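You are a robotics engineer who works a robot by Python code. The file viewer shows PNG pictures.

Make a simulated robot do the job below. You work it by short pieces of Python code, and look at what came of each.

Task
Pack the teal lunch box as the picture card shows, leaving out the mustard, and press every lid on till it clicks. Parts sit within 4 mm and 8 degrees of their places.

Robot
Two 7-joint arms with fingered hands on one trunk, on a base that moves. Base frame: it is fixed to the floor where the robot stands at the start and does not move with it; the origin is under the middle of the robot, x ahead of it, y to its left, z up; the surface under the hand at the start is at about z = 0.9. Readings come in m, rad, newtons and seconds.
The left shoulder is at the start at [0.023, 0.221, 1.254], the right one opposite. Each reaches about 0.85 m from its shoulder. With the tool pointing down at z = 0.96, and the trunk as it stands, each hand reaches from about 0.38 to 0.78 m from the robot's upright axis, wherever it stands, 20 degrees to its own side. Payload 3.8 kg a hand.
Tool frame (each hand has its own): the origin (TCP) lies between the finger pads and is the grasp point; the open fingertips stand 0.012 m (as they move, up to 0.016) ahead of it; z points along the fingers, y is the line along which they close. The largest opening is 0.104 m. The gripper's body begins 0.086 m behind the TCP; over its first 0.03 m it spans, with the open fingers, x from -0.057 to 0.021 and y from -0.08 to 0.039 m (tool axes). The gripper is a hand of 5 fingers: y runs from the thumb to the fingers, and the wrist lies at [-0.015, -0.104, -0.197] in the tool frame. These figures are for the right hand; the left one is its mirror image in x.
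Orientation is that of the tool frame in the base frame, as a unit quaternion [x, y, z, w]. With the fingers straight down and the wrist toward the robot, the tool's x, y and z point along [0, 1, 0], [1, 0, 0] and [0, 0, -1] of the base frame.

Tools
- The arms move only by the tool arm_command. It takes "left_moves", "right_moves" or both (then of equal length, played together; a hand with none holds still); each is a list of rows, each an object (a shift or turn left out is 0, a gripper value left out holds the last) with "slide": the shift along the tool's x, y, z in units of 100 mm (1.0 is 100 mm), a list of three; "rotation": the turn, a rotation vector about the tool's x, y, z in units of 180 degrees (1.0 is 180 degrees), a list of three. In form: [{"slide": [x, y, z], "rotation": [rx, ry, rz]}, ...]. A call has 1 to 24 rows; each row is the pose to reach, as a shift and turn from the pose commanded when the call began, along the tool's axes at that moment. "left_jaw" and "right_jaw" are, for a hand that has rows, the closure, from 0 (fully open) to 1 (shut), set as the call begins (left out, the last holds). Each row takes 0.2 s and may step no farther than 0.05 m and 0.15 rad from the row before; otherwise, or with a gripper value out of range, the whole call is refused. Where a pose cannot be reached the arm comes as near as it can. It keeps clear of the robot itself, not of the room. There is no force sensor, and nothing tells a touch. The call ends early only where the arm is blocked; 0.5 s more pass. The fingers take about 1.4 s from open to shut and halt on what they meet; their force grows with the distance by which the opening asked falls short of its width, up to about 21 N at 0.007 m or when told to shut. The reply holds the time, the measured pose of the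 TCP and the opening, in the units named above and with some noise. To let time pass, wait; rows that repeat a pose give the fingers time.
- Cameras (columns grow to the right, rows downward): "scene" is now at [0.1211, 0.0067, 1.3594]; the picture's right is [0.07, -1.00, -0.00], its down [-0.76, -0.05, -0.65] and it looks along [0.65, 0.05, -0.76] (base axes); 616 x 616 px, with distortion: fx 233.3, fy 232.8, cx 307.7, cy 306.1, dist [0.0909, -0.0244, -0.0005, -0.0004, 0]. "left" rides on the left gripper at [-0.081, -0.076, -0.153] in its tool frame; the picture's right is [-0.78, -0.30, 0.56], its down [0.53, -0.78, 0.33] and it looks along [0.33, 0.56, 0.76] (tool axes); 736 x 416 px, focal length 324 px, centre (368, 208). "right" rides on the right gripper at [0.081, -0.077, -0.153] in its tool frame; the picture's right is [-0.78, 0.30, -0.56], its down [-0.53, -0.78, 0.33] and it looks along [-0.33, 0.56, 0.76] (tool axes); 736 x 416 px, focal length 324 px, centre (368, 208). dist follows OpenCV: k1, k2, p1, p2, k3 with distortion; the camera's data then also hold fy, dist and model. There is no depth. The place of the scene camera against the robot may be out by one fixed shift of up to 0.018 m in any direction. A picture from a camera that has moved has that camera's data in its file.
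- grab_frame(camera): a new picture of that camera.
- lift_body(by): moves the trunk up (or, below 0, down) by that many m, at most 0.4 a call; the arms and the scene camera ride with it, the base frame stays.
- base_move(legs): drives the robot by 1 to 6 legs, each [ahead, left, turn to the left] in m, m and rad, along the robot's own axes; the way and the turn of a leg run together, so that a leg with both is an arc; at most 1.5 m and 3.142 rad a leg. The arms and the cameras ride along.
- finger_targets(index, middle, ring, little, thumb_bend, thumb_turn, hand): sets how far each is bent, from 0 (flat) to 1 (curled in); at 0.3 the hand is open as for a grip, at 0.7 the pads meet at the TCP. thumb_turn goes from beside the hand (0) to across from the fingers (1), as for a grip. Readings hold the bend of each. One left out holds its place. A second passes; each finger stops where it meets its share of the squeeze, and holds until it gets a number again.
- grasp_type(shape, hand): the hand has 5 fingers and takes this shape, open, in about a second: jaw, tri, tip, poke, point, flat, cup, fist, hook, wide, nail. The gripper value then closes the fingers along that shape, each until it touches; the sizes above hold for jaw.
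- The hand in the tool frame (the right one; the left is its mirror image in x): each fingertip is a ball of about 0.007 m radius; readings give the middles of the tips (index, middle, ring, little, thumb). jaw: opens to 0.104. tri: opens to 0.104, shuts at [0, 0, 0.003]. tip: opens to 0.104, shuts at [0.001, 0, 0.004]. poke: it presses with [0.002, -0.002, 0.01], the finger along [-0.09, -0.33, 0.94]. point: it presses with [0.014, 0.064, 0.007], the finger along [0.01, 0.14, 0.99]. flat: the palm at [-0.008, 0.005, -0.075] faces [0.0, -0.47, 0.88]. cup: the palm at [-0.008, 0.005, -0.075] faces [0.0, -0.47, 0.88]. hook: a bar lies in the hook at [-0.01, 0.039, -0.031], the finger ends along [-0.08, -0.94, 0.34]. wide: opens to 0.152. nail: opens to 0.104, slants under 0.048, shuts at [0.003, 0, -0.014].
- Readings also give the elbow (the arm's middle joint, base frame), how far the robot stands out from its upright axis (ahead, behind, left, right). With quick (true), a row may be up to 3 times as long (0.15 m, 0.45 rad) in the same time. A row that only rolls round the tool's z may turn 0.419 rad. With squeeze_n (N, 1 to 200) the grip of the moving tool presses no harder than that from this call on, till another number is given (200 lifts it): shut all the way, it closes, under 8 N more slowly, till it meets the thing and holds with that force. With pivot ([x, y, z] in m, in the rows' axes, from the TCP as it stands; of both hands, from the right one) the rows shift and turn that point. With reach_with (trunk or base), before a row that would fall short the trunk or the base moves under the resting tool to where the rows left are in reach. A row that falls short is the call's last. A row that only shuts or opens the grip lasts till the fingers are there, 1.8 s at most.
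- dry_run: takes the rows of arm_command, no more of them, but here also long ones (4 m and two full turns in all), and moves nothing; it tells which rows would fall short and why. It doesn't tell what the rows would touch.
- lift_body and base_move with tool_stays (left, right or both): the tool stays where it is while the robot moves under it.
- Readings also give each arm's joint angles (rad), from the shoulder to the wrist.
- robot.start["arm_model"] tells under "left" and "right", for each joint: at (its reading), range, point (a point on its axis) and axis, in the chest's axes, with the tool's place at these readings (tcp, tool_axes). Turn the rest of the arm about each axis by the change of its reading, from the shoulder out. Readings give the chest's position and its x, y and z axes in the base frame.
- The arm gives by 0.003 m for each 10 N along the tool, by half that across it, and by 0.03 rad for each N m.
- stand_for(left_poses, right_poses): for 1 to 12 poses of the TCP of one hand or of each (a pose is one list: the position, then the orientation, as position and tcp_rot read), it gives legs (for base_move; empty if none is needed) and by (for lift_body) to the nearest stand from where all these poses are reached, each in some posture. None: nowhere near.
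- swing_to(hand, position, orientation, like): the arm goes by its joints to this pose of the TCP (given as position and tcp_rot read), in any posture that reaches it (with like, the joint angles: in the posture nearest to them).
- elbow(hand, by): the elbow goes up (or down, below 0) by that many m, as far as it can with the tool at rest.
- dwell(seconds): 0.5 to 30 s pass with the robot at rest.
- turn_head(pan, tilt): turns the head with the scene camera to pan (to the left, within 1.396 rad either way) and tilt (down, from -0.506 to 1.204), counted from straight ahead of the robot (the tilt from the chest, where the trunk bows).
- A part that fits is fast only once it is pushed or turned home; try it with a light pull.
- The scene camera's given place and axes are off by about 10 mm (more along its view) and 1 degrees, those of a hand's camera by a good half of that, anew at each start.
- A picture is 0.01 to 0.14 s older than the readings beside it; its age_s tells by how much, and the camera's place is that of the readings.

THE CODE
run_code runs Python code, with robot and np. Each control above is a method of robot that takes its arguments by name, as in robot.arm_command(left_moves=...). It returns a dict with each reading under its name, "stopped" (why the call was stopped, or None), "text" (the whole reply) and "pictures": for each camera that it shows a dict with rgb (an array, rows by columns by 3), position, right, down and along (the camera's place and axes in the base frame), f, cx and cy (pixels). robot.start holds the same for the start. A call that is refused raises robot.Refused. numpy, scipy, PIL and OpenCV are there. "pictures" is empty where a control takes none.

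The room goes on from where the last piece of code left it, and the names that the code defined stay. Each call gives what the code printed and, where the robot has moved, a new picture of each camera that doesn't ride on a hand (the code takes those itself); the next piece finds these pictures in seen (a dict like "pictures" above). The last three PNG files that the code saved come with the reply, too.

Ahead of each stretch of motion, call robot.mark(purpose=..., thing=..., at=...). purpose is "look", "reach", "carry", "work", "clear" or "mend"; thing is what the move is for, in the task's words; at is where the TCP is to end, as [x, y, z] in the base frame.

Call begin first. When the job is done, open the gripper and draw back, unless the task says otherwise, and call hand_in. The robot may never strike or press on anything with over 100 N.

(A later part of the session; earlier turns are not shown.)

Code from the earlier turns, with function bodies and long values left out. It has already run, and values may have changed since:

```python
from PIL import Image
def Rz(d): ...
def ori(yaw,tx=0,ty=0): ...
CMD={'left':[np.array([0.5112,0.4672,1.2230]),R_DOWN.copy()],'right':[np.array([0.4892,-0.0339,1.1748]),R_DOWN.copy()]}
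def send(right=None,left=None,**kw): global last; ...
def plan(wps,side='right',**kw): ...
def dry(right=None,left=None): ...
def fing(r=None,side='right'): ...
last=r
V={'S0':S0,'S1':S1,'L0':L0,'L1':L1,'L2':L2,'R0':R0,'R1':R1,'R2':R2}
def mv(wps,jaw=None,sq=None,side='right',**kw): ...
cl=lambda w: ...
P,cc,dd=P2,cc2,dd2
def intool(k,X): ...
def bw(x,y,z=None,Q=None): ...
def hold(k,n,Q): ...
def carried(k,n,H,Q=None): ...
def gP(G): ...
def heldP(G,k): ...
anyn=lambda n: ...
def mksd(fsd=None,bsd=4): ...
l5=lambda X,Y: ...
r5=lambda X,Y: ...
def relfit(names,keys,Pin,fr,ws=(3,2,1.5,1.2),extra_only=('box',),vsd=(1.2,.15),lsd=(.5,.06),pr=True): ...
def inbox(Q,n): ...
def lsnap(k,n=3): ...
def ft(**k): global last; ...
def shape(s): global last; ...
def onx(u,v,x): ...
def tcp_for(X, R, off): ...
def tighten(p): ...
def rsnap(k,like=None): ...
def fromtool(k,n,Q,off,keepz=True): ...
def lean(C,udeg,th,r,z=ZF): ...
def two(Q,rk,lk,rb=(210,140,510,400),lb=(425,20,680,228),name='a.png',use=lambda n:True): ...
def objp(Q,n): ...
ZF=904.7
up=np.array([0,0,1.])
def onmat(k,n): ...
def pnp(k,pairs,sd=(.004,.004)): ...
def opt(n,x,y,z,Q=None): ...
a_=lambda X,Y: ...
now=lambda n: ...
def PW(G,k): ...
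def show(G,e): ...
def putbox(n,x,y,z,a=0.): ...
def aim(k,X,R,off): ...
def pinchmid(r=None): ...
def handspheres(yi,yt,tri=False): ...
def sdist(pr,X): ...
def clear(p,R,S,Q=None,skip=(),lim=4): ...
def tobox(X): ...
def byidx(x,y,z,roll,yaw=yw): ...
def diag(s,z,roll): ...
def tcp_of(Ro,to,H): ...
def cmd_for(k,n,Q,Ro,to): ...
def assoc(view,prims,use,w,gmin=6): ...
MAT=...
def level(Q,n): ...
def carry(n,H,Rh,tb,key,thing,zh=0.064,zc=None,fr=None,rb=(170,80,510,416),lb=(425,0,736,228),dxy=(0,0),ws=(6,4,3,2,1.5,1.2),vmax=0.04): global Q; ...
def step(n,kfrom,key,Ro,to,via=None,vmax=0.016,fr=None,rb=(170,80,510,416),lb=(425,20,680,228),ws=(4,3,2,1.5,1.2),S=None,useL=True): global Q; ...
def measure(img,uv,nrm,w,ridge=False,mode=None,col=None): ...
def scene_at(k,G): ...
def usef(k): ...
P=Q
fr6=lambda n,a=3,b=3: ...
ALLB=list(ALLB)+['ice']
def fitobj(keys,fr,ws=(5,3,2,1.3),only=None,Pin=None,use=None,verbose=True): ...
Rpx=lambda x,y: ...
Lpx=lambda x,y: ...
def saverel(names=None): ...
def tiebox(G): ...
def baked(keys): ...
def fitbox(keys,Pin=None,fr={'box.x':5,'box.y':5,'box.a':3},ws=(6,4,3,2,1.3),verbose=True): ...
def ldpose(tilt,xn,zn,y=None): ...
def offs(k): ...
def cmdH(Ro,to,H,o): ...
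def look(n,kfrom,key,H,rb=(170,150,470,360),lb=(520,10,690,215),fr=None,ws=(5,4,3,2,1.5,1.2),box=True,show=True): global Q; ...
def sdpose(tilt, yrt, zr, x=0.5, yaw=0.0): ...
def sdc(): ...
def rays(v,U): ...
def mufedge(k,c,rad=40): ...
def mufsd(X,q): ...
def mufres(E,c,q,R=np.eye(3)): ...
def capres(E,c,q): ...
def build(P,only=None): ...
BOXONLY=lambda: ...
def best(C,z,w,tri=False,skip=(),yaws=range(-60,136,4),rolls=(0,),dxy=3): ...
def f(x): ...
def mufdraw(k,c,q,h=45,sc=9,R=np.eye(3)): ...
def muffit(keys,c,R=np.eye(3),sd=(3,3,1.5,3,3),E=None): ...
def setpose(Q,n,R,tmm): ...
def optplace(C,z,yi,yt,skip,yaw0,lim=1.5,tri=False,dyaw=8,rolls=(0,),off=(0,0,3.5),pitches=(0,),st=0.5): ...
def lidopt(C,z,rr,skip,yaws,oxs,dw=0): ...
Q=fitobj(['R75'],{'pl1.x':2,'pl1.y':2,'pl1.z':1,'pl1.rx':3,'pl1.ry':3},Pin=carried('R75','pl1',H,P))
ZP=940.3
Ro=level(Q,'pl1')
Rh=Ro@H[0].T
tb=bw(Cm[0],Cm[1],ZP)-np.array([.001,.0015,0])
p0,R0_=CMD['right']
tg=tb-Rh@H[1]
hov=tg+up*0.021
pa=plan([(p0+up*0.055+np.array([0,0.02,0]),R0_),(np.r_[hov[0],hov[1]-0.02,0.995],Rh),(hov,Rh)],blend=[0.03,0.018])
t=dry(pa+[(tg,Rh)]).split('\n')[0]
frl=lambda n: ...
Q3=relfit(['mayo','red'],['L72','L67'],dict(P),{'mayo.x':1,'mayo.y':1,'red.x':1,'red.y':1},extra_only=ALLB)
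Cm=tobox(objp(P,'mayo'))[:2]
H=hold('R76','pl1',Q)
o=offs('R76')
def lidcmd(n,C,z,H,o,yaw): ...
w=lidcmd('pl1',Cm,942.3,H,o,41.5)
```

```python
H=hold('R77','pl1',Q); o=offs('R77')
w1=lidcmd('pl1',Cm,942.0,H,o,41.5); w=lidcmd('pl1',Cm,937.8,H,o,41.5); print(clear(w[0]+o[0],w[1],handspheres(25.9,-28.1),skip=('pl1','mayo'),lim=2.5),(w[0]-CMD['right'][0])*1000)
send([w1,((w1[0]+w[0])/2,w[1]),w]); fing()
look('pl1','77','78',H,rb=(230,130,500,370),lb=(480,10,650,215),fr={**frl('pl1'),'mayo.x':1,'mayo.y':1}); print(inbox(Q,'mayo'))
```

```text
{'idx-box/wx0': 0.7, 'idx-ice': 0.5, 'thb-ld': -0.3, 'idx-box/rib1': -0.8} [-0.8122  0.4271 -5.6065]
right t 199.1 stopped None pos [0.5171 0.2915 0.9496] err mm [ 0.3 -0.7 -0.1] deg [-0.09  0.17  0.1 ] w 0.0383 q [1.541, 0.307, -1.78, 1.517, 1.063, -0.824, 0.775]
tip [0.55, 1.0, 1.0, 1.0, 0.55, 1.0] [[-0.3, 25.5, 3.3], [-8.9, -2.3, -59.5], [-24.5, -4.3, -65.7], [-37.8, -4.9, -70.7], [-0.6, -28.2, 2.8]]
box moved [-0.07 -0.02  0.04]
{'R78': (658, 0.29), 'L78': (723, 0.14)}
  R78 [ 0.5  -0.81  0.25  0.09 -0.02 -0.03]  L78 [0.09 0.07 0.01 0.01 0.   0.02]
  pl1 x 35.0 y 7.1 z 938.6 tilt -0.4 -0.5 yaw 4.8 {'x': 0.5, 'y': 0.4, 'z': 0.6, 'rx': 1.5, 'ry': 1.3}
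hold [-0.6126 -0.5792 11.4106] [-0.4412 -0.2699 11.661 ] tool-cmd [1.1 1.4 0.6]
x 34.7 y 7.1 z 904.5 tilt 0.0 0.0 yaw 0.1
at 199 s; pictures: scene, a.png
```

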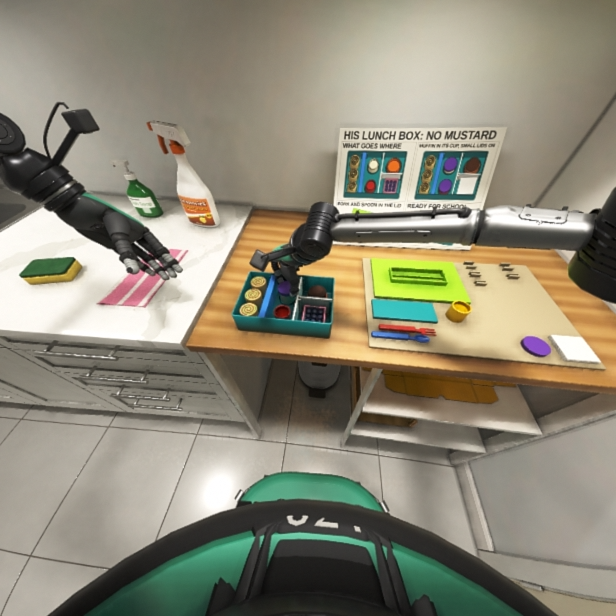

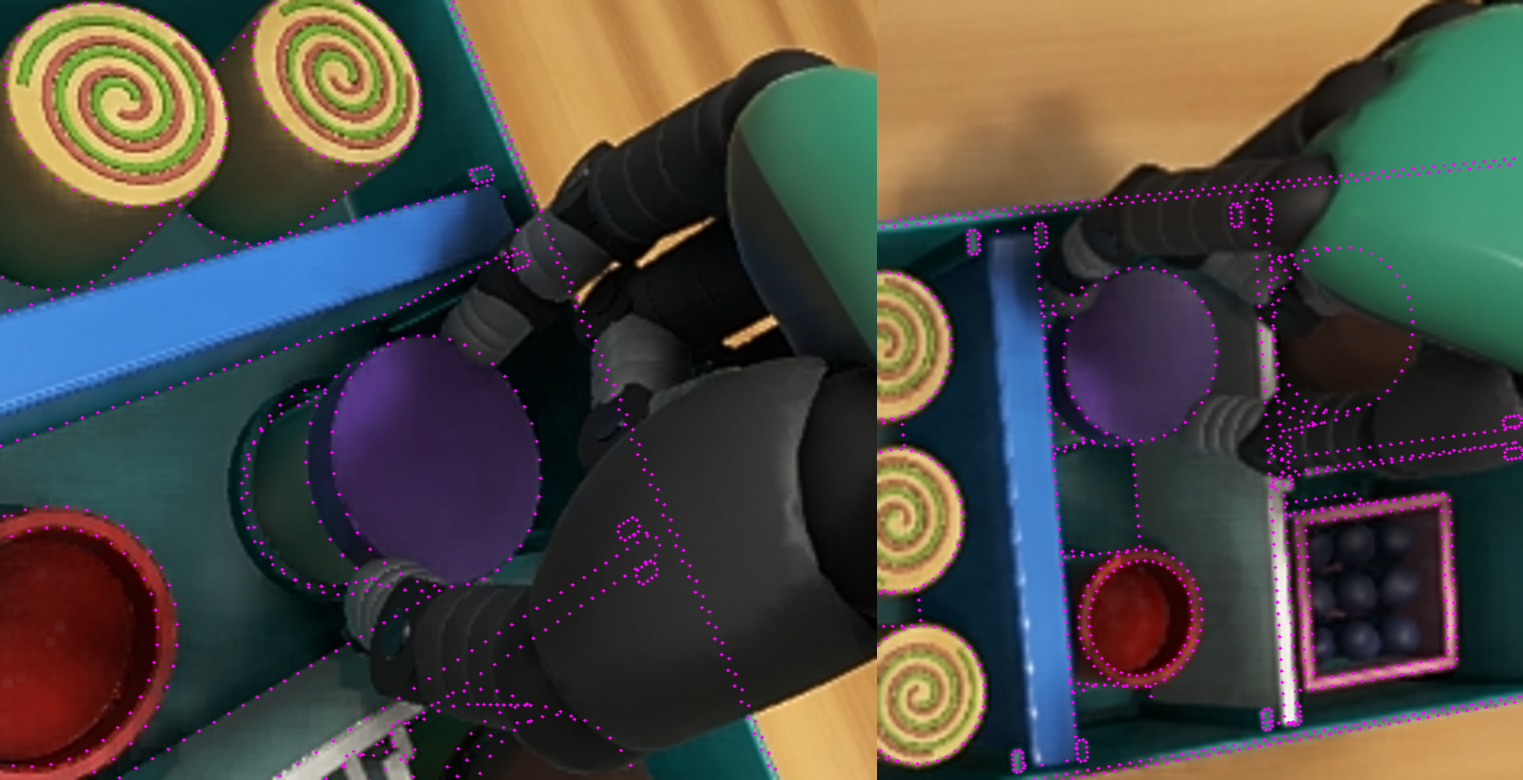

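```python
p0,R0_=CMD['right']
send([(p0-up*0.002,R0_)]); fing()
rsnap('R79','R78'); lsnap('L79'); Qb=relfit(['pl1'],['R79','L79'],carried('R79','pl1',hold('R78','pl1',Q),P),frl('pl1'),extra_only=ALLB)
p0,R0_=CMD['right']
robot.mark(purpose='work',thing='purple lid',at=(p0+up*0.002).tolist())
send([(p0+up*0.001,R0_),(p0+up*0.004,R0_),(p0+up*0.011,R0_),(p0+up*0.016,R0_)],right_jaw=cl(44.5)); fing()
def seen_(n,kfrom,key,Qi,fr,rb=(230,130,500,370),lb=(480,10,650,215),ws=(5,4,3,2,1.5,1.2),names=None):
    global Q
    rsnap('R'+key,'R'+kfrom); lsnap('L'+key)
    b0=np.array([P['box.x'],P['box.y'],P['box.a']]); G=fitbox(['L'+key],verbose=False,ws=(4,3,2,1.3)); d=np.array([G['box.x'],G['box.y'],G['box.a']])-b0; print('box moved',d.round(2))
    if abs(d[:2]).max()>.45 or abs(d[2])>.2: P.update(G); print(' -> box updated')
    Q=relfit(names or [n],['R'+key,'L'+key],{**P,**{k:v for k,v in Qi.items() if k.startswith(n+'.')}},fr,ws=ws,extra_only=ALLB)
    two(Q,'R'+key,'L'+key,rb=rb,lb=lb); print('tool-cmd',(offs('R'+key)[0]*1000).round(1))
Qi=dict(Qb); Qi['pl1.z']=935.
seen_('pl1','79','80',Qi,{**frl('pl1'),'pl1.z':3})
```

```text
right t 199.7 stopped None pos [0.517  0.2921 0.9484] err mm [ 0.2 -0.1  0.7] deg [ 0.01  0.12 -0.  ] w 0.0383 q [1.536, 0.307, -1.782, 1.517, 1.056, -0.82, 0.778]
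tip [0.55, 1.0, 1.0, 1.0, 0.56, 1.0] [[-0.3, 25.5, 3.3], [-8.9, -2.3, -59.5], [-24.5, -4.3, -65.7], [-37.8, -4.9, -70.7], [-0.6, -28.2, 2.8]]
{'R79': (642, 0.3), 'L79': (720, 0.15)}
  R79 [ 0.45 -0.56  0.15  0.02 -0.09 -0.08]  L79 [ 0.12  0.12  0.01  0.01 -0.    0.01]
  pl1 x 34.2 y 7.1 z 936.2 tilt -0.7 -0.6 yaw 4.8 {'x': 0.6, 'y': 0.4, 'z': 0.7, 'rx': 1.6, 'ry': 1.4}
right t 201.0 stopped None pos [0.5171 0.291  0.9639] err mm [ 0.3 -1.2  0.2] deg [ 0.01  0.12 -0.  ] w 0.0441 q [1.559, 0.318, -1.761, 1.532, 1.084, -0.846, 0.764]
tip [0.52, 0.97, 0.99, 0.99, 0.53, 1.0] [[-0.4, 29.5, 3.3], [-9.6, -3.9, -53.1], [-25.0, -8.0, -60.6], [-36.3, -6.8, -66.0], [-1.1, -31.3, 3.4]]
box moved [-0.07  0.04  0.04]
{'R80': (678, 0.27), 'L80': (734, 0.14)}
  R80 [ 0.25 -0.38  0.78  0.05 -0.12 -0.11]  L80 [0.09 0.05 0.05 0.01 0.   0.01]
  pl1 x 35.4 y 7.3 z 935.5 tilt 0.1 0.2 yaw 4.8 {'x': 0.5, 'y': 0.3, 'z': 0.8, 'rx': 1.5, 'ry': 1.2}
tool-cmd [0.8 1.  0.2]
at 201 s; pictures: scene, a.png
```

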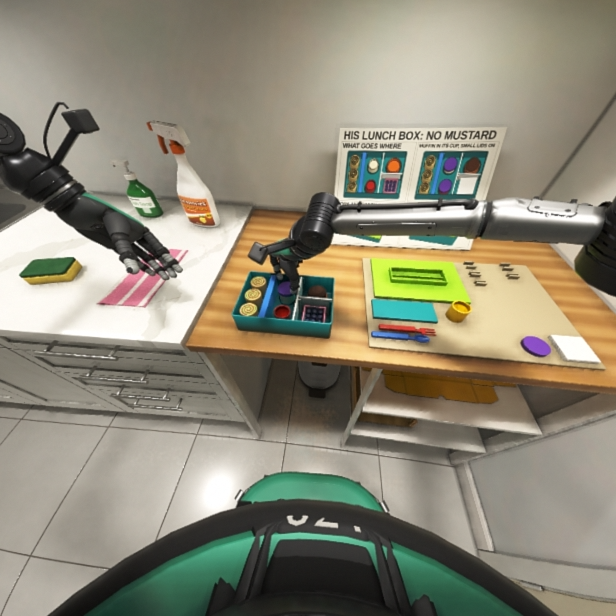

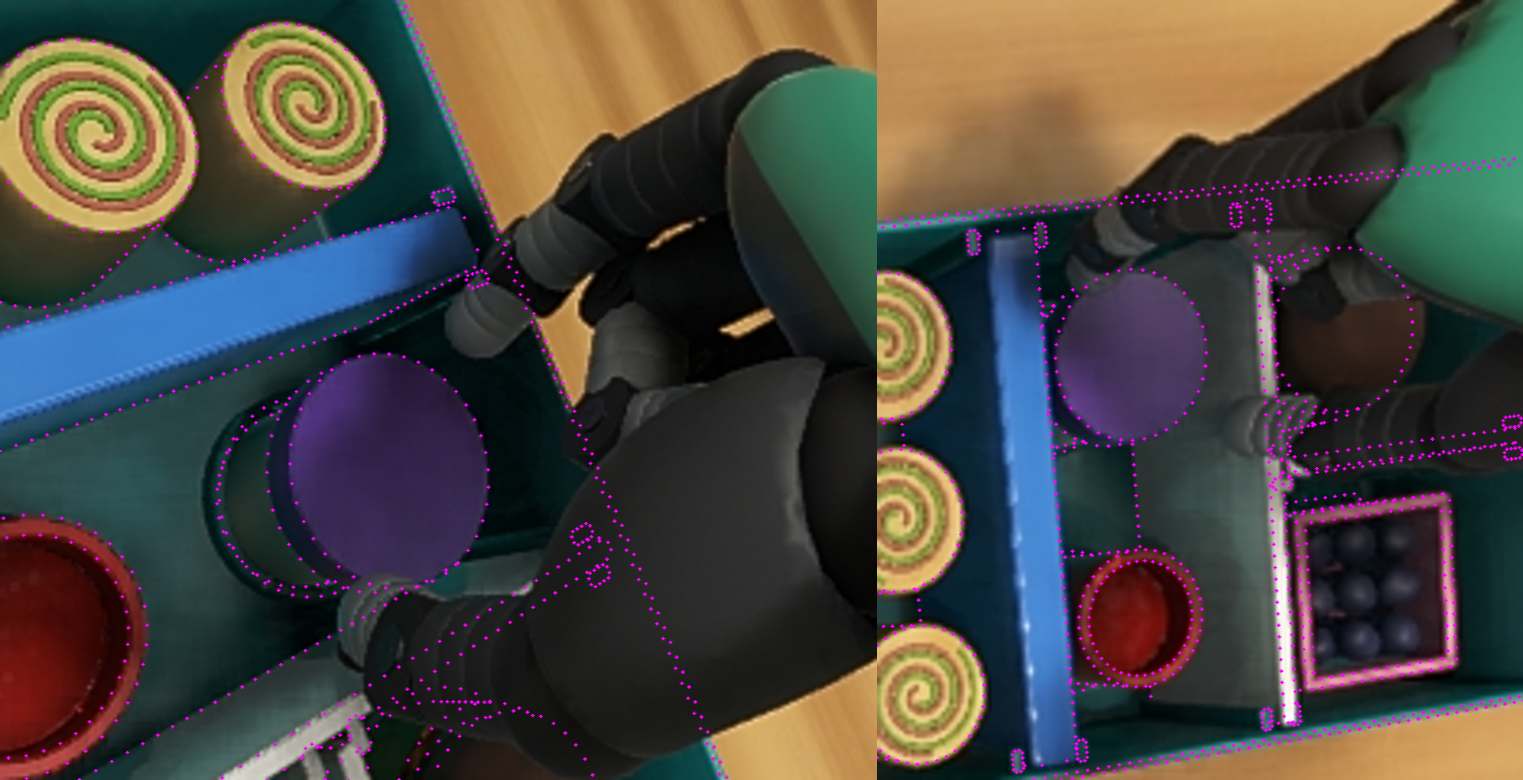

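```python
Qrest=dict(Q); o=offs('R80'); p0,R0_=CMD['right']; Rp=ori(P['box.a']+41.5)
c=opt('pl1',0,0,P['pl.h'],Q); tp=tcp_for(c*1000,Rp,(0,-0.3,11))-o[0]; print(tp,p0)
robot.mark(purpose='work',thing='purple lid',at=(tp-up*0.003).tolist())
rows=[(tp+up*d/1000,Rp) for d in (6.5,5,3,0.5,-2.5,-5.5,-8)]
r=send(rows,right_jaw=1.0,squeeze_n=200); fing()
seen_('pl1','80','81',Q,{**frl('pl1'),'pl1.z':3})
```

```text
[0.5178 0.2924 0.9558] [0.5168 0.2922 0.9637]
right t 202.9 stopped None pos [0.5205 0.2944 0.9545] err mm [2.7 2.  6.7] deg [ 0.62 -0.3  -0.  ] w 0.0061 q [1.548, 0.309, -1.782, 1.513, 1.065, -0.806, 0.777]
tip [0.72, 0.95, 0.97, 0.98, 0.66, 1.0] [[1.8, 1.4, 1.4], [-8.5, -4.0, -49.8], [-24.7, -6.7, -57.9], [-36.1, -8.1, -63.9], [0.3, -7.6, 1.6]]
box moved [-2.07 -2.76  0.27]
 -> box updated
{'R81': (423, 0.37), 'L81': (747, 0.27)}
  R81 [ 0.75  0.46  1.54  0.18  0.04 -0.33]  L81 [ 1.07  0.25 -0.02  0.1   0.02 -0.24]
  pl1 x 36.9 y 10.2 z 936.2 tilt 0.3 -0.0 yaw 4.6 {'x': 1.0, 'y': 0.9, 'z': 1.7, 'rx': 2.6, 'ry': 2.7}
tool-cmd [3.8 2.4 8.3]
at 203 s; pictures: scene, a.png
```

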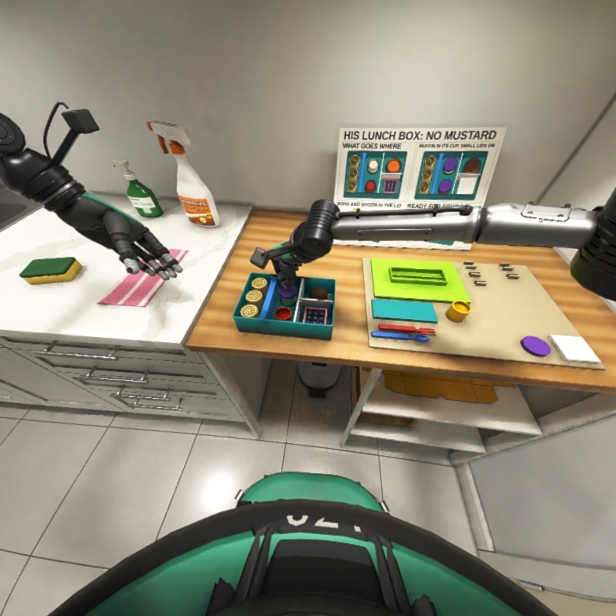

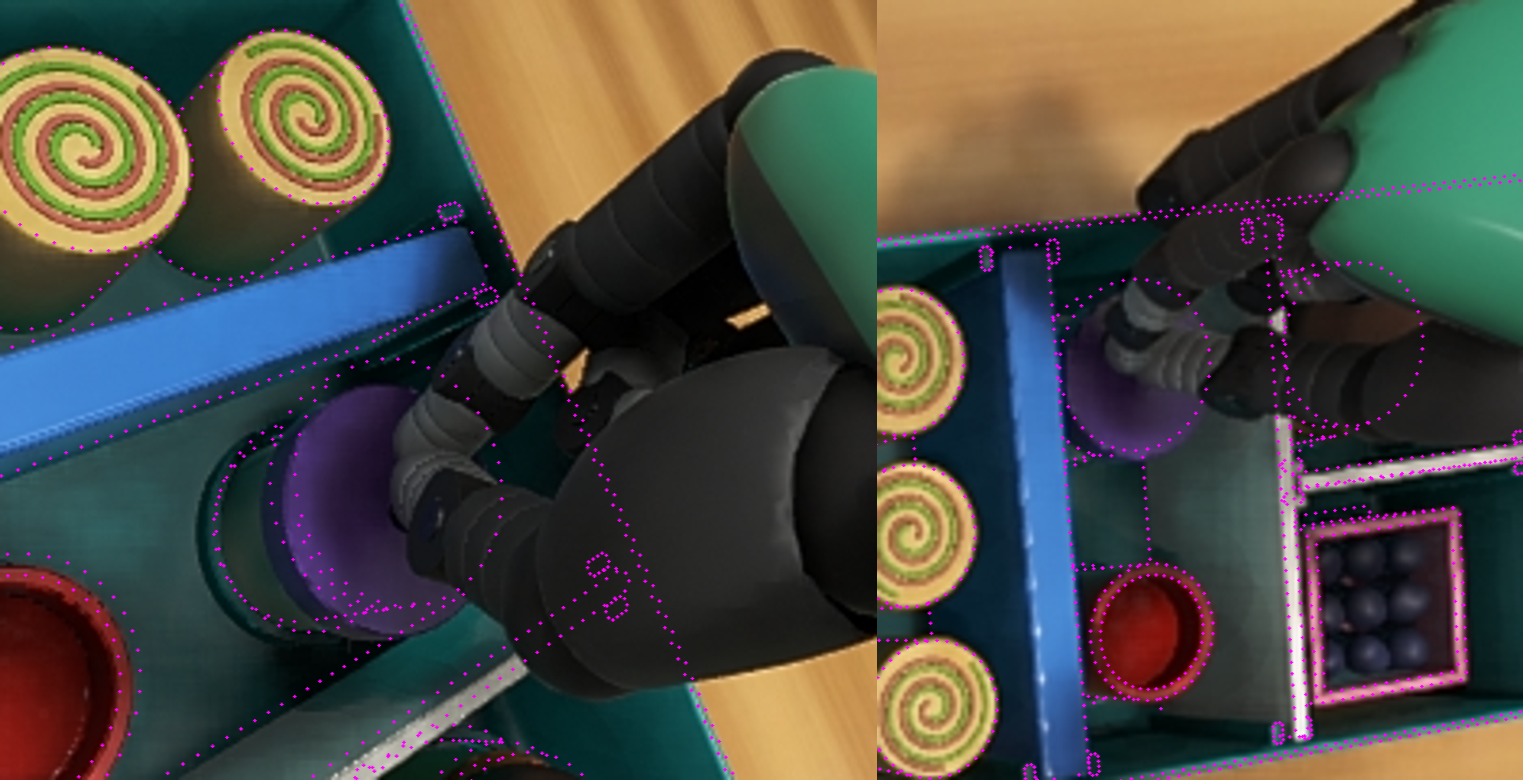

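```python
dd['L81']=dd['L80'].copy(); dd['R81']=dd['R80'].copy()
G=fitbox(['L81'],ws=(6,5,4,3,2,1.3)); P.update(G)
Qi=dict(P); c=bw(34.5,6.5,933.5)*1000; Qi.update({'pl1.x':c[0],'pl1.y':c[1],'pl1.z':c[2],'pl1.rx':0.,'pl1.ry':0.})
Q=relfit(['pl1','mayo'],['R81','L81'],Qi,{**frl('pl1'),'pl1.z':3,'mayo.x':2,'mayo.y':2},ws=(7,6,5,4,3,2,1.5,1.2),extra_only=ALLB,vsd=(2,.4))
two(Q,'R81','L81',rb=(230,130,500,370),lb=(480,10,650,215)); print('tool-cmd',(offs('R81')[0]*1000).round(1))
```

```text
{'L81': (804, 0.2)}
box.x 477.96(0.1); box.y 284.84(0.1); box.a -3.40(0.1)
{'R81': (694, 0.21), 'L81': (792, 0.19)}
  R81 [-0.35  1.11 -0.8   0.21  0.26 -0.01]  L81 [ 0.04  0.1   0.15  0.01 -0.    0.  ]
  pl1 x 35.0 y 7.5 z 934.4 tilt 0.3 -1.0 yaw 3.4 {'x': 0.5, 'y': 0.3, 'z': 0.8, 'rx': 1.4, 'ry': 1.6}
  mayo x 34.4 y 7.5 z 904.5 tilt 0.0 0.0 yaw 0.1 {'x': 0.3, 'y': 0.4}
tool-cmd [3.1 3.  6.3]
at 203 s; pictures: a.png
```

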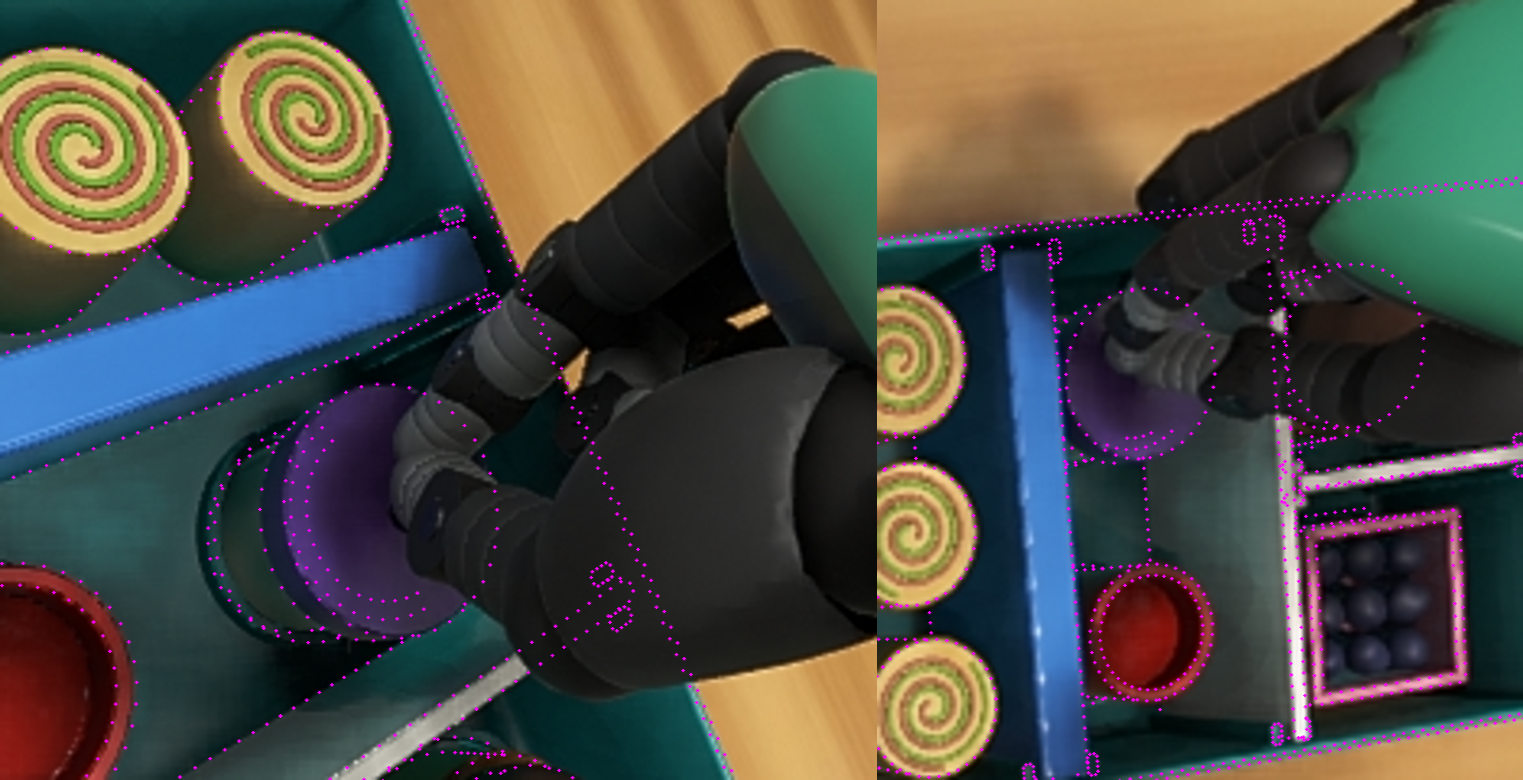

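```python
Q81=dict(Q); p0,R0_=CMD['right']
r=send([(p0-up*0.0015,R0_),(p0-up*0.003,R0_)]); fing()
seen_('pl1','81','82',Q,{**frl('pl1'),'pl1.z':3})
a=V['L81']['rgb'][60:140,495:575].astype(float); b=V['L82']['rgb'][60:140,495:575].astype(float)
f=lambda x:np.array(Image.fromarray((255*(x/255)**.6).astype(np.uint8)).resize((640,640),Image.BICUBIC))
Image.fromarray(np.hstack([f(a),f(b),np.array(Image.fromarray(np.clip(128+3*(b-a),0,255).astype(np.uint8)).resize((640,640),Image.BICUBIC))])).save('b.png')
```

```text
right t 203.8 stopped None pos [0.5173 0.2938 0.9554] err mm [-0.5  1.4 10.6] deg [0.26 0.   0.05] w 0.0001 q [1.55, 0.307, -1.78, 1.513, 1.077, -0.813, 0.77]
tip [0.71, 0.94, 0.97, 0.98, 0.7, 1.0] [[2.0, 1.2, 3.0], [-8.5, -4.0, -49.8], [-24.7, -6.7, -57.9], [-36.1, -8.1, -63.9], [-2.4, -6.9, 1.9]]
box moved [1.35 1.   0.05]
 -> box updated
{'R82': (656, 0.23), 'L82': (800, 0.2)}
  R82 [ 1.13  1.9  -0.06  0.18  0.17 -0.07]  L82 [-0.    0.44  0.52  0.01  0.01  0.  ]
  pl1 x 35.2 y 7.6 z 935.1 tilt -0.4 -1.3 yaw 3.3 {'x': 0.5, 'y': 0.4, 'z': 0.9, 'rx': 1.6, 'ry': 1.6}
tool-cmd [ 1.8  3.3 10.2]
at 204 s; pictures: scene, a.png, b.png
```

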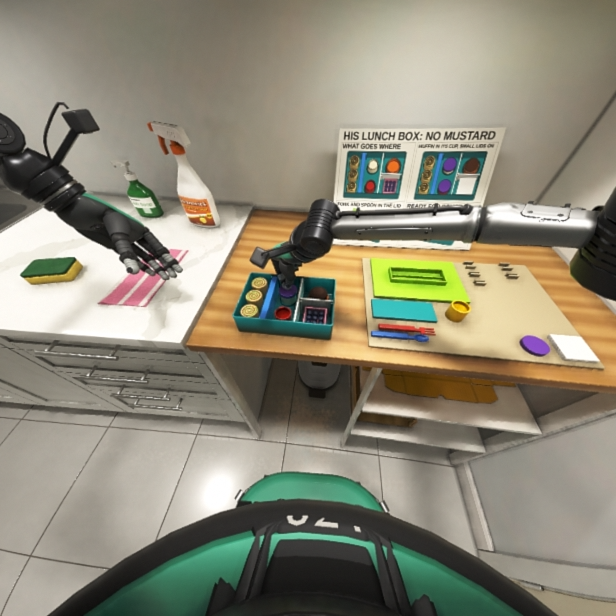

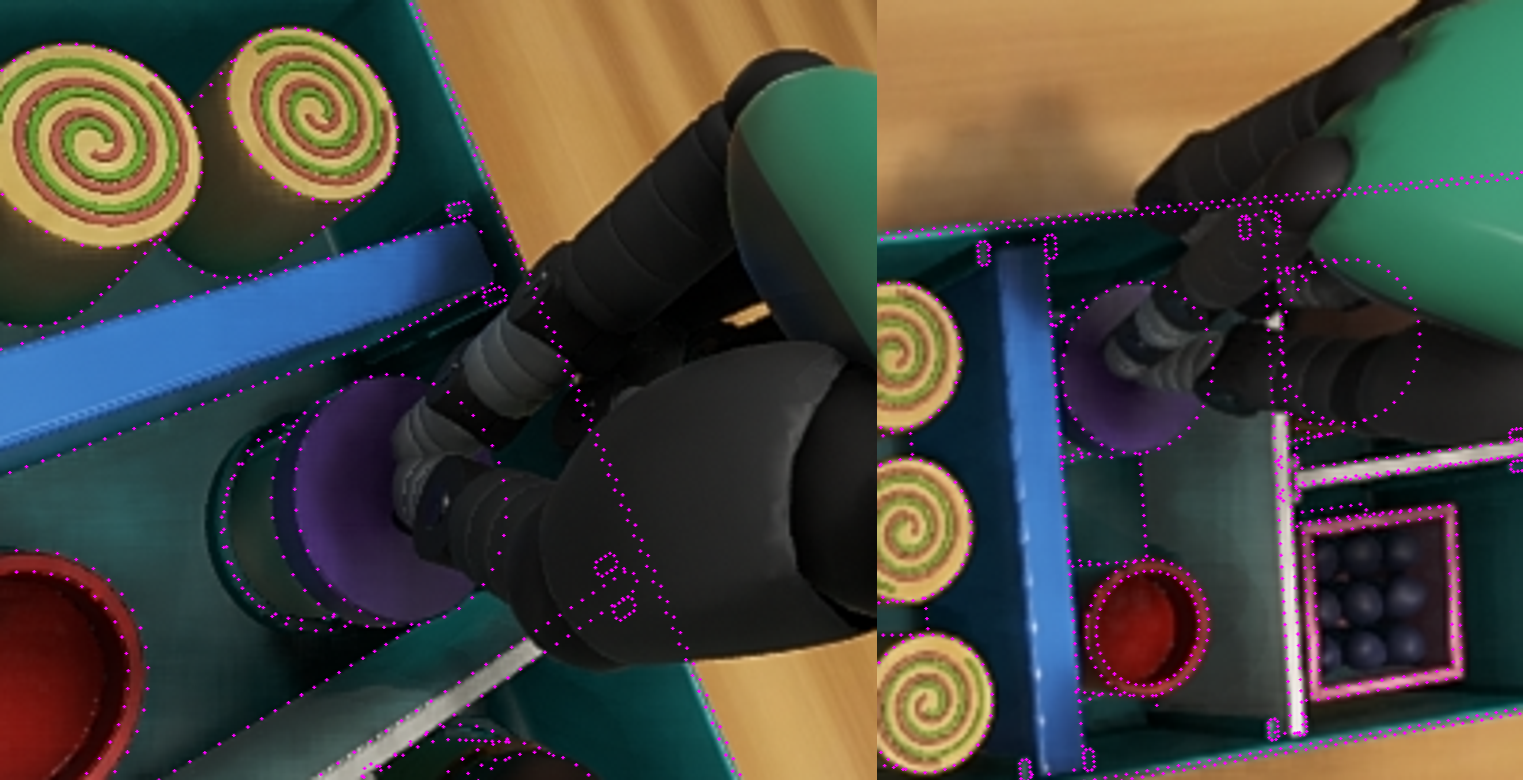

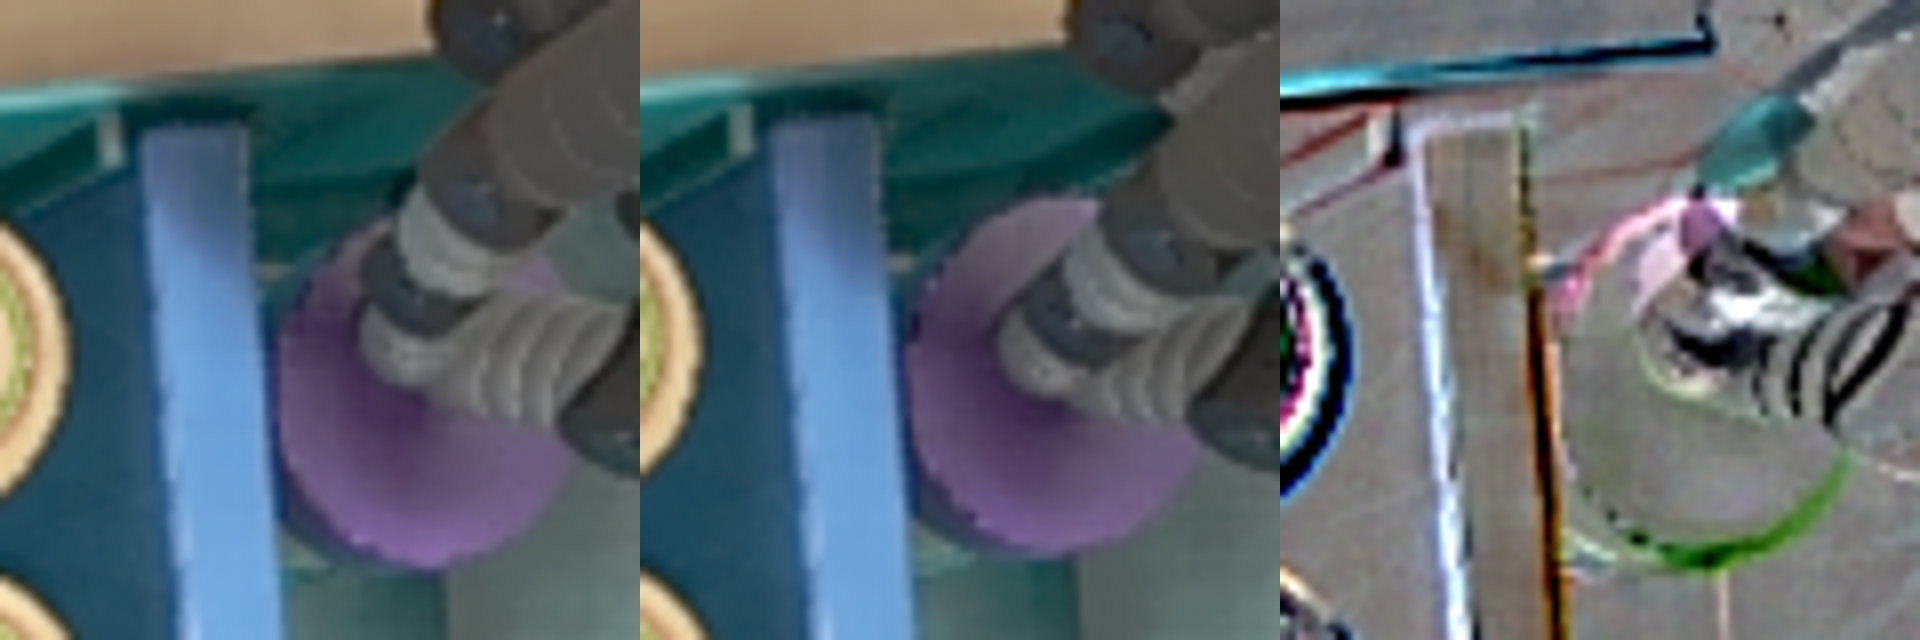

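```python
p0,R0_=CMD['right']
tg=np.r_[p0[:2]+np.array([-0.003,-0.002]),0.9637]
robot.mark(purpose='clear',thing='purple lid',at=tg.tolist())
send([(p0+up*0.005,R0_),(p0+up*0.012,R0_),(tg,R0_)])
seen_('pl1','80','83',Q,{**frl('pl1'),'pl1.z':3})
def zfit(n,keys,Pin,z0,extra={}):
    out=[]
    for dz in (-2,0,2):
        G=dict(Pin); G[n+'.z']=z0+dz; G[n+'.rx']=G[n+'.ry']=0.
        G=relfit([n],keys,G,{n+'.x':3,n+'.y':3,n+'.z':10,**extra},ws=(3,2,1.5,1.2,1.2),extra_only=ALLB,pr=False); out.append(inbox(G,n))
    return out
print(zfit('pl1',['R80','L80'],Qrest,935)); print(zfit('pl1',['R83','L83'],Q,935))
```

```text
right t 205.1 stopped None pos [0.515  0.2883 0.9641] err mm [ 0.2 -2.1  0.4] deg [ 0.1  -0.05 -0.1 ] w 0.0001 q [1.564, 0.328, -1.768, 1.55, 1.08, -0.838, 0.775]
box moved [-2.07 -1.09 -0.04]
 -> box updated
{'R83': (708, 0.25), 'L83': (830, 0.19)}
  R83 [-0.84 -0.54 -0.64  0.04  0.15 -0.01]  L83 [-0.02  0.16  0.14  0.01  0.01 -0.  ]
  pl1 x 37.1 y 7.6 z 935.4 tilt -0.7 -1.6 yaw 3.4 {'x': 0.5, 'y': 0.3, 'z': 0.7, 'rx': 1.6, 'ry': 1.5}
tool-cmd [ 0.4  1.4 -0.2]
['x 35.4 y 7.3 z 935.4 tilt 0.0 0.0 yaw 4.8', 'x 35.4 y 7.3 z 935.4 tilt 0.0 0.0 yaw 4.8', 'x 35.4 y 7.3 z 935.4 tilt 0.0 0.0 yaw 4.8']
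['x 36.9 y 7.7 z 935.2 tilt 0.0 0.0 yaw 3.4', 'x 36.9 y 7.7 z 935.2 tilt 0.0 0.0 yaw 3.4', 'x 36.9 y 7.7 z 935.2 tilt 0.0 0.0 yaw 3.4']
at 205 s; pictures: scene, a.png
```

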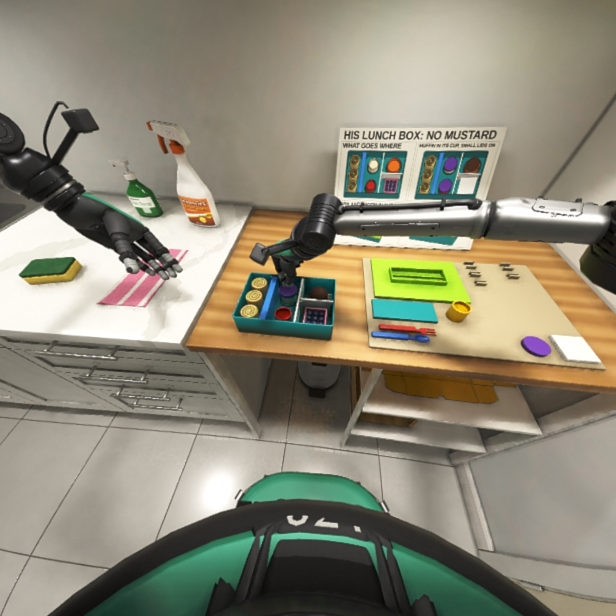

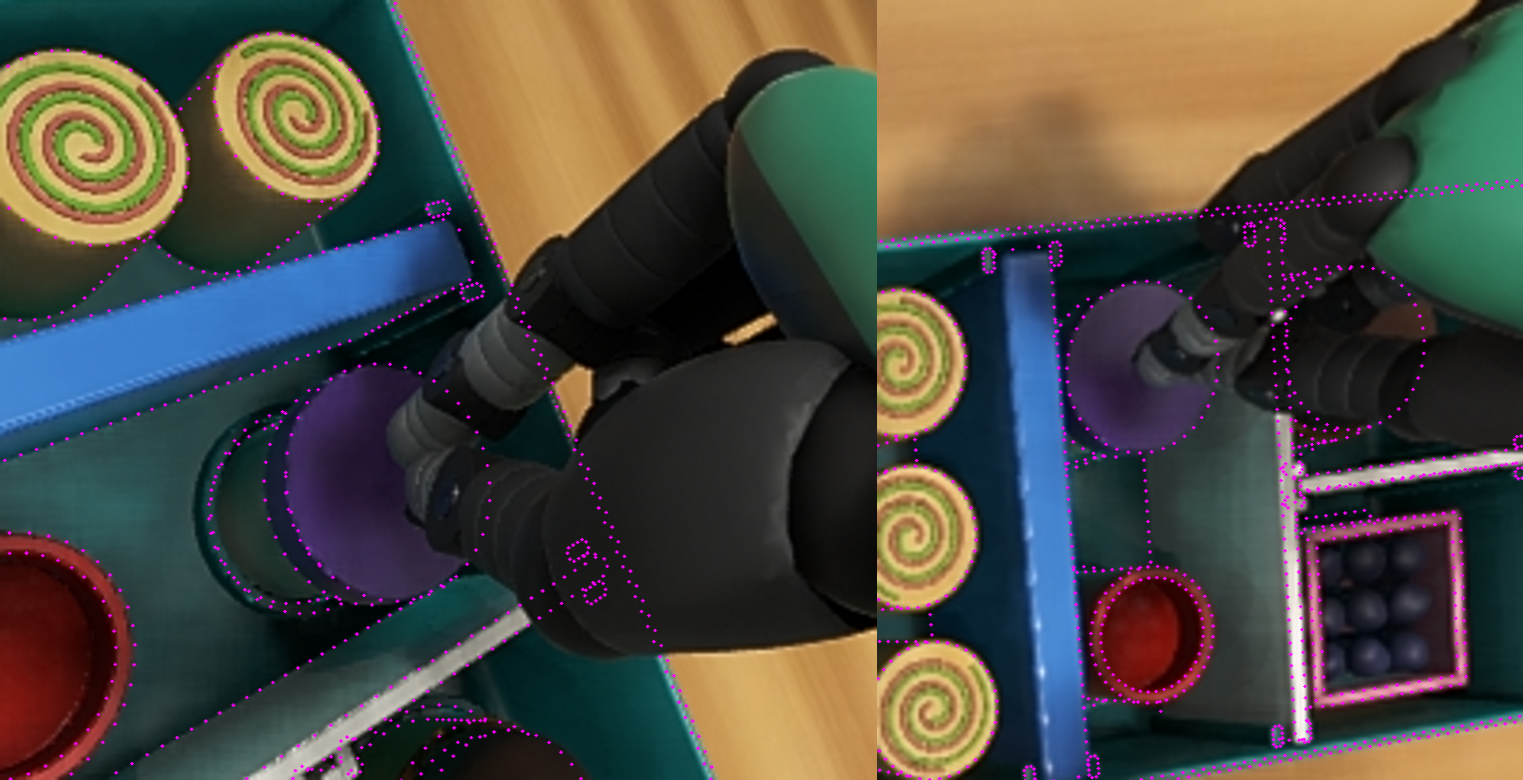

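```python
Q=relfit(['pl1','mayo'],['R83','L83'],{**Q,'pl1.rx':0.,'pl1.ry':0.},{'pl1.x':2,'pl1.y':2,'pl1.z':2,'mayo.x':2,'mayo.y':2},extra_only=ALLB)
for k in Q:
    if k.split('.')[0] in('pl1','mayo'): P[k]=Q[k]
saverel(); C=tobox(objp(P,'pl1'))[:2]
print(lidopt(C,945,29.8,('mayo',),range(30,50),(-2,0,2)))
o=offs('R83'); Rp=ori(P['box.a']+42.5)
tg=tcp_for(objp(P,'pl1')*1000,Rp,(0,-0.5,13.0))-o[0]; print(tg,CMD['right'][0])
robot.mark(purpose='work',thing='purple lid',at=tg.tolist())
send([(np.r_[tg[:2],0.9637],Rp)],right_jaw=cl(45.5)); fing()
```

```text
{'R83': (718, 0.26), 'L83': (831, 0.19)}
  R83 [-0.84 -0.54 -0.64  0.04  0.15 -0.01]  L83 [-0.01  0.16  0.15  0.01  0.01 -0.  ]
  pl1 x 36.9 y 7.7 z 935.2 tilt 0.0 0.0 yaw 3.4 {'x': 0.3, 'y': 0.3, 'z': 0.6}
  mayo x 34.2 y 7.4 z 904.5 tilt 0.0 0.0 yaw 0.1 {'x': 0.4, 'y': 0.3}
[(-2.8, 45, -2, 'idx', 'ice'), (-3.1, 42, 0, 'idx', 'box/rib1'), (-3.3, 44, 2, 'thb', 'ld')]
[0.5145 0.2892 0.9484] [0.5148 0.2904 0.9637]
right t 205.8 stopped None pos [0.5153 0.2893 0.9637] err mm [0.8 0.1 0. ] deg [-0.05  0.15  0.06] w 0.0273 q [1.562, 0.333, -1.768, 1.548, 1.091, -0.831, 0.752]
tip [0.55, 0.94, 0.97, 0.97, 0.58, 1.0] [[0.4, 26.6, 3.7], [-8.7, -2.6, -47.7], [-24.8, -7.0, -57.6], [-36.1, -9.1, -62.0], [-0.5, -26.8, 2.7]]
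at 206 s; pictures: scene
```

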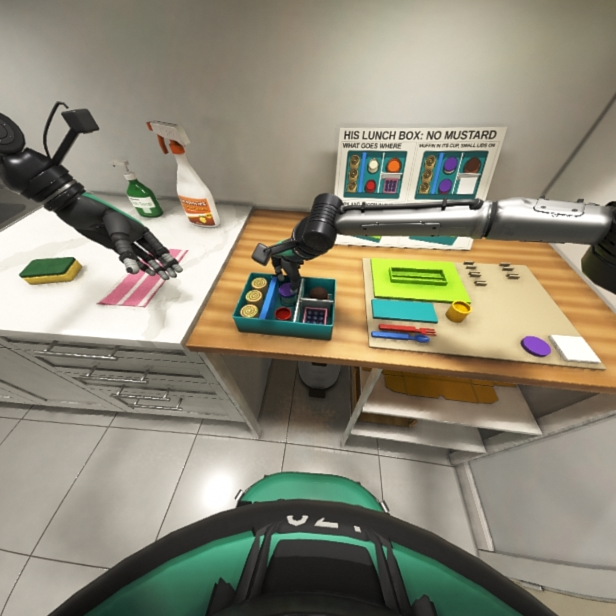

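```python
import time
rsnap('R84','R83'); lsnap('L84'); 
Q=relfit(['pl1'],['R84','L84'],dict(P),{'pl1.x':2,'pl1.y':2,'pl1.z':2},extra_only=[n for n in ALLB if n!='mayo'])
g=lambda k,b,s:(255*(np.array(Image.fromarray(V[k]['rgb']).crop(b).resize(((b[2]-b[0])*s,(b[3]-b[1])*s),Image.BICUBIC))/255.)**.5).astype(np.uint8)
Image.fromarray(np.hstack([g('R80',(280,220,400,340),8),g('R84',(280,220,400,340),8)])).save('a.png')
print(last['time'],[ (k,V[k].get('age_s')) for k in ('R84',)])
```

```text
{'R84': (656, 0.3), 'L84': (712, 0.17)}
  R84 [-1.27  0.31  0.26  0.13  0.08 -0.05]  L84 [-0.13  0.05  0.08 -0.01  0.01  0.02]
  pl1 x 37.0 y 7.3 z 934.8 tilt 0.0 0.0 yaw 3.4 {'x': 0.4, 'y': 0.3, 'z': 0.6}
205.8 [('R84', 0.039)]
at 206 s; pictures: a.png
```

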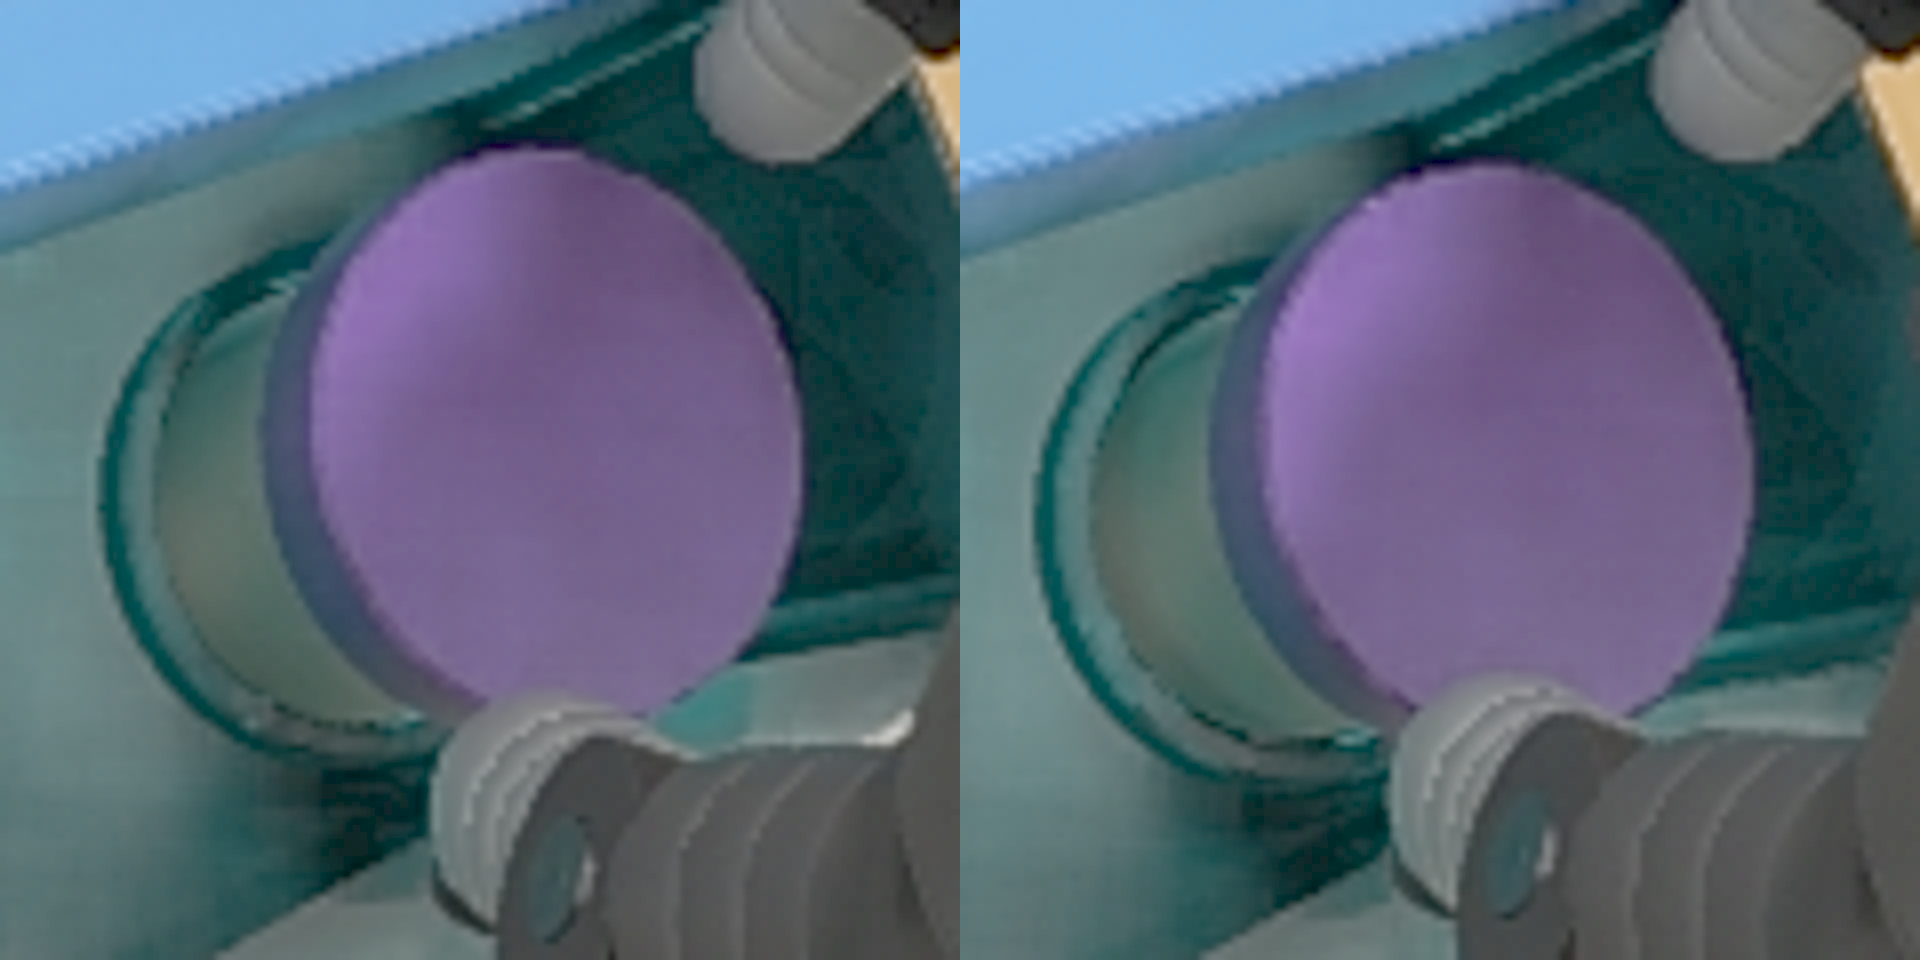

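```python
putbox('mayo',36.9,7.5,ZF); saverel()
send([(tg+up*0.011,Rp),(tg+up*0.006,Rp),(tg+up*0.002,Rp),(tg,Rp)]); fing()
seen_('pl1','84','85',Q,{'pl1.x':2,'pl1.y':2,'pl1.z':2}); print(intool('R85',objp(Q,'pl1')*1000))
```

```text
right t 207.3 stopped None pos [0.514  0.2882 0.9496] err mm [-0.5 -1.   1.2] deg [ 0.1  -0.05  0.06] w 0.0423 q [1.536, 0.326, -1.778, 1.534, 1.061, -0.812, 0.761]
tip [0.53, 0.93, 0.95, 0.96, 0.53, 1.0] [[0.3, 27.7, 3.3], [-9.4, -2.8, -46.9], [-25.2, -7.0, -56.1], [-37.3, -7.9, -61.9], [-0.1, -31.6, 3.2]]
box moved [0.77 0.53 0.08]
 -> box updated
{'R85': (620, 0.26), 'L85': (695, 0.16)}
  R85 [-0.47  1.57 -0.67  0.12  0.09 -0.09]  L85 [-0.01  0.16  0.14  0.01  0.01 -0.  ]
  pl1 x 36.6 y 7.3 z 934.7 tilt 0.0 0.0 yaw 3.3 {'x': 0.4, 'y': 0.3, 'z': 0.7}
tool-cmd [0.7 2.  0.7]
[-0.5176 -0.6504 14.4268]
at 207 s; pictures: scene, a.png
```

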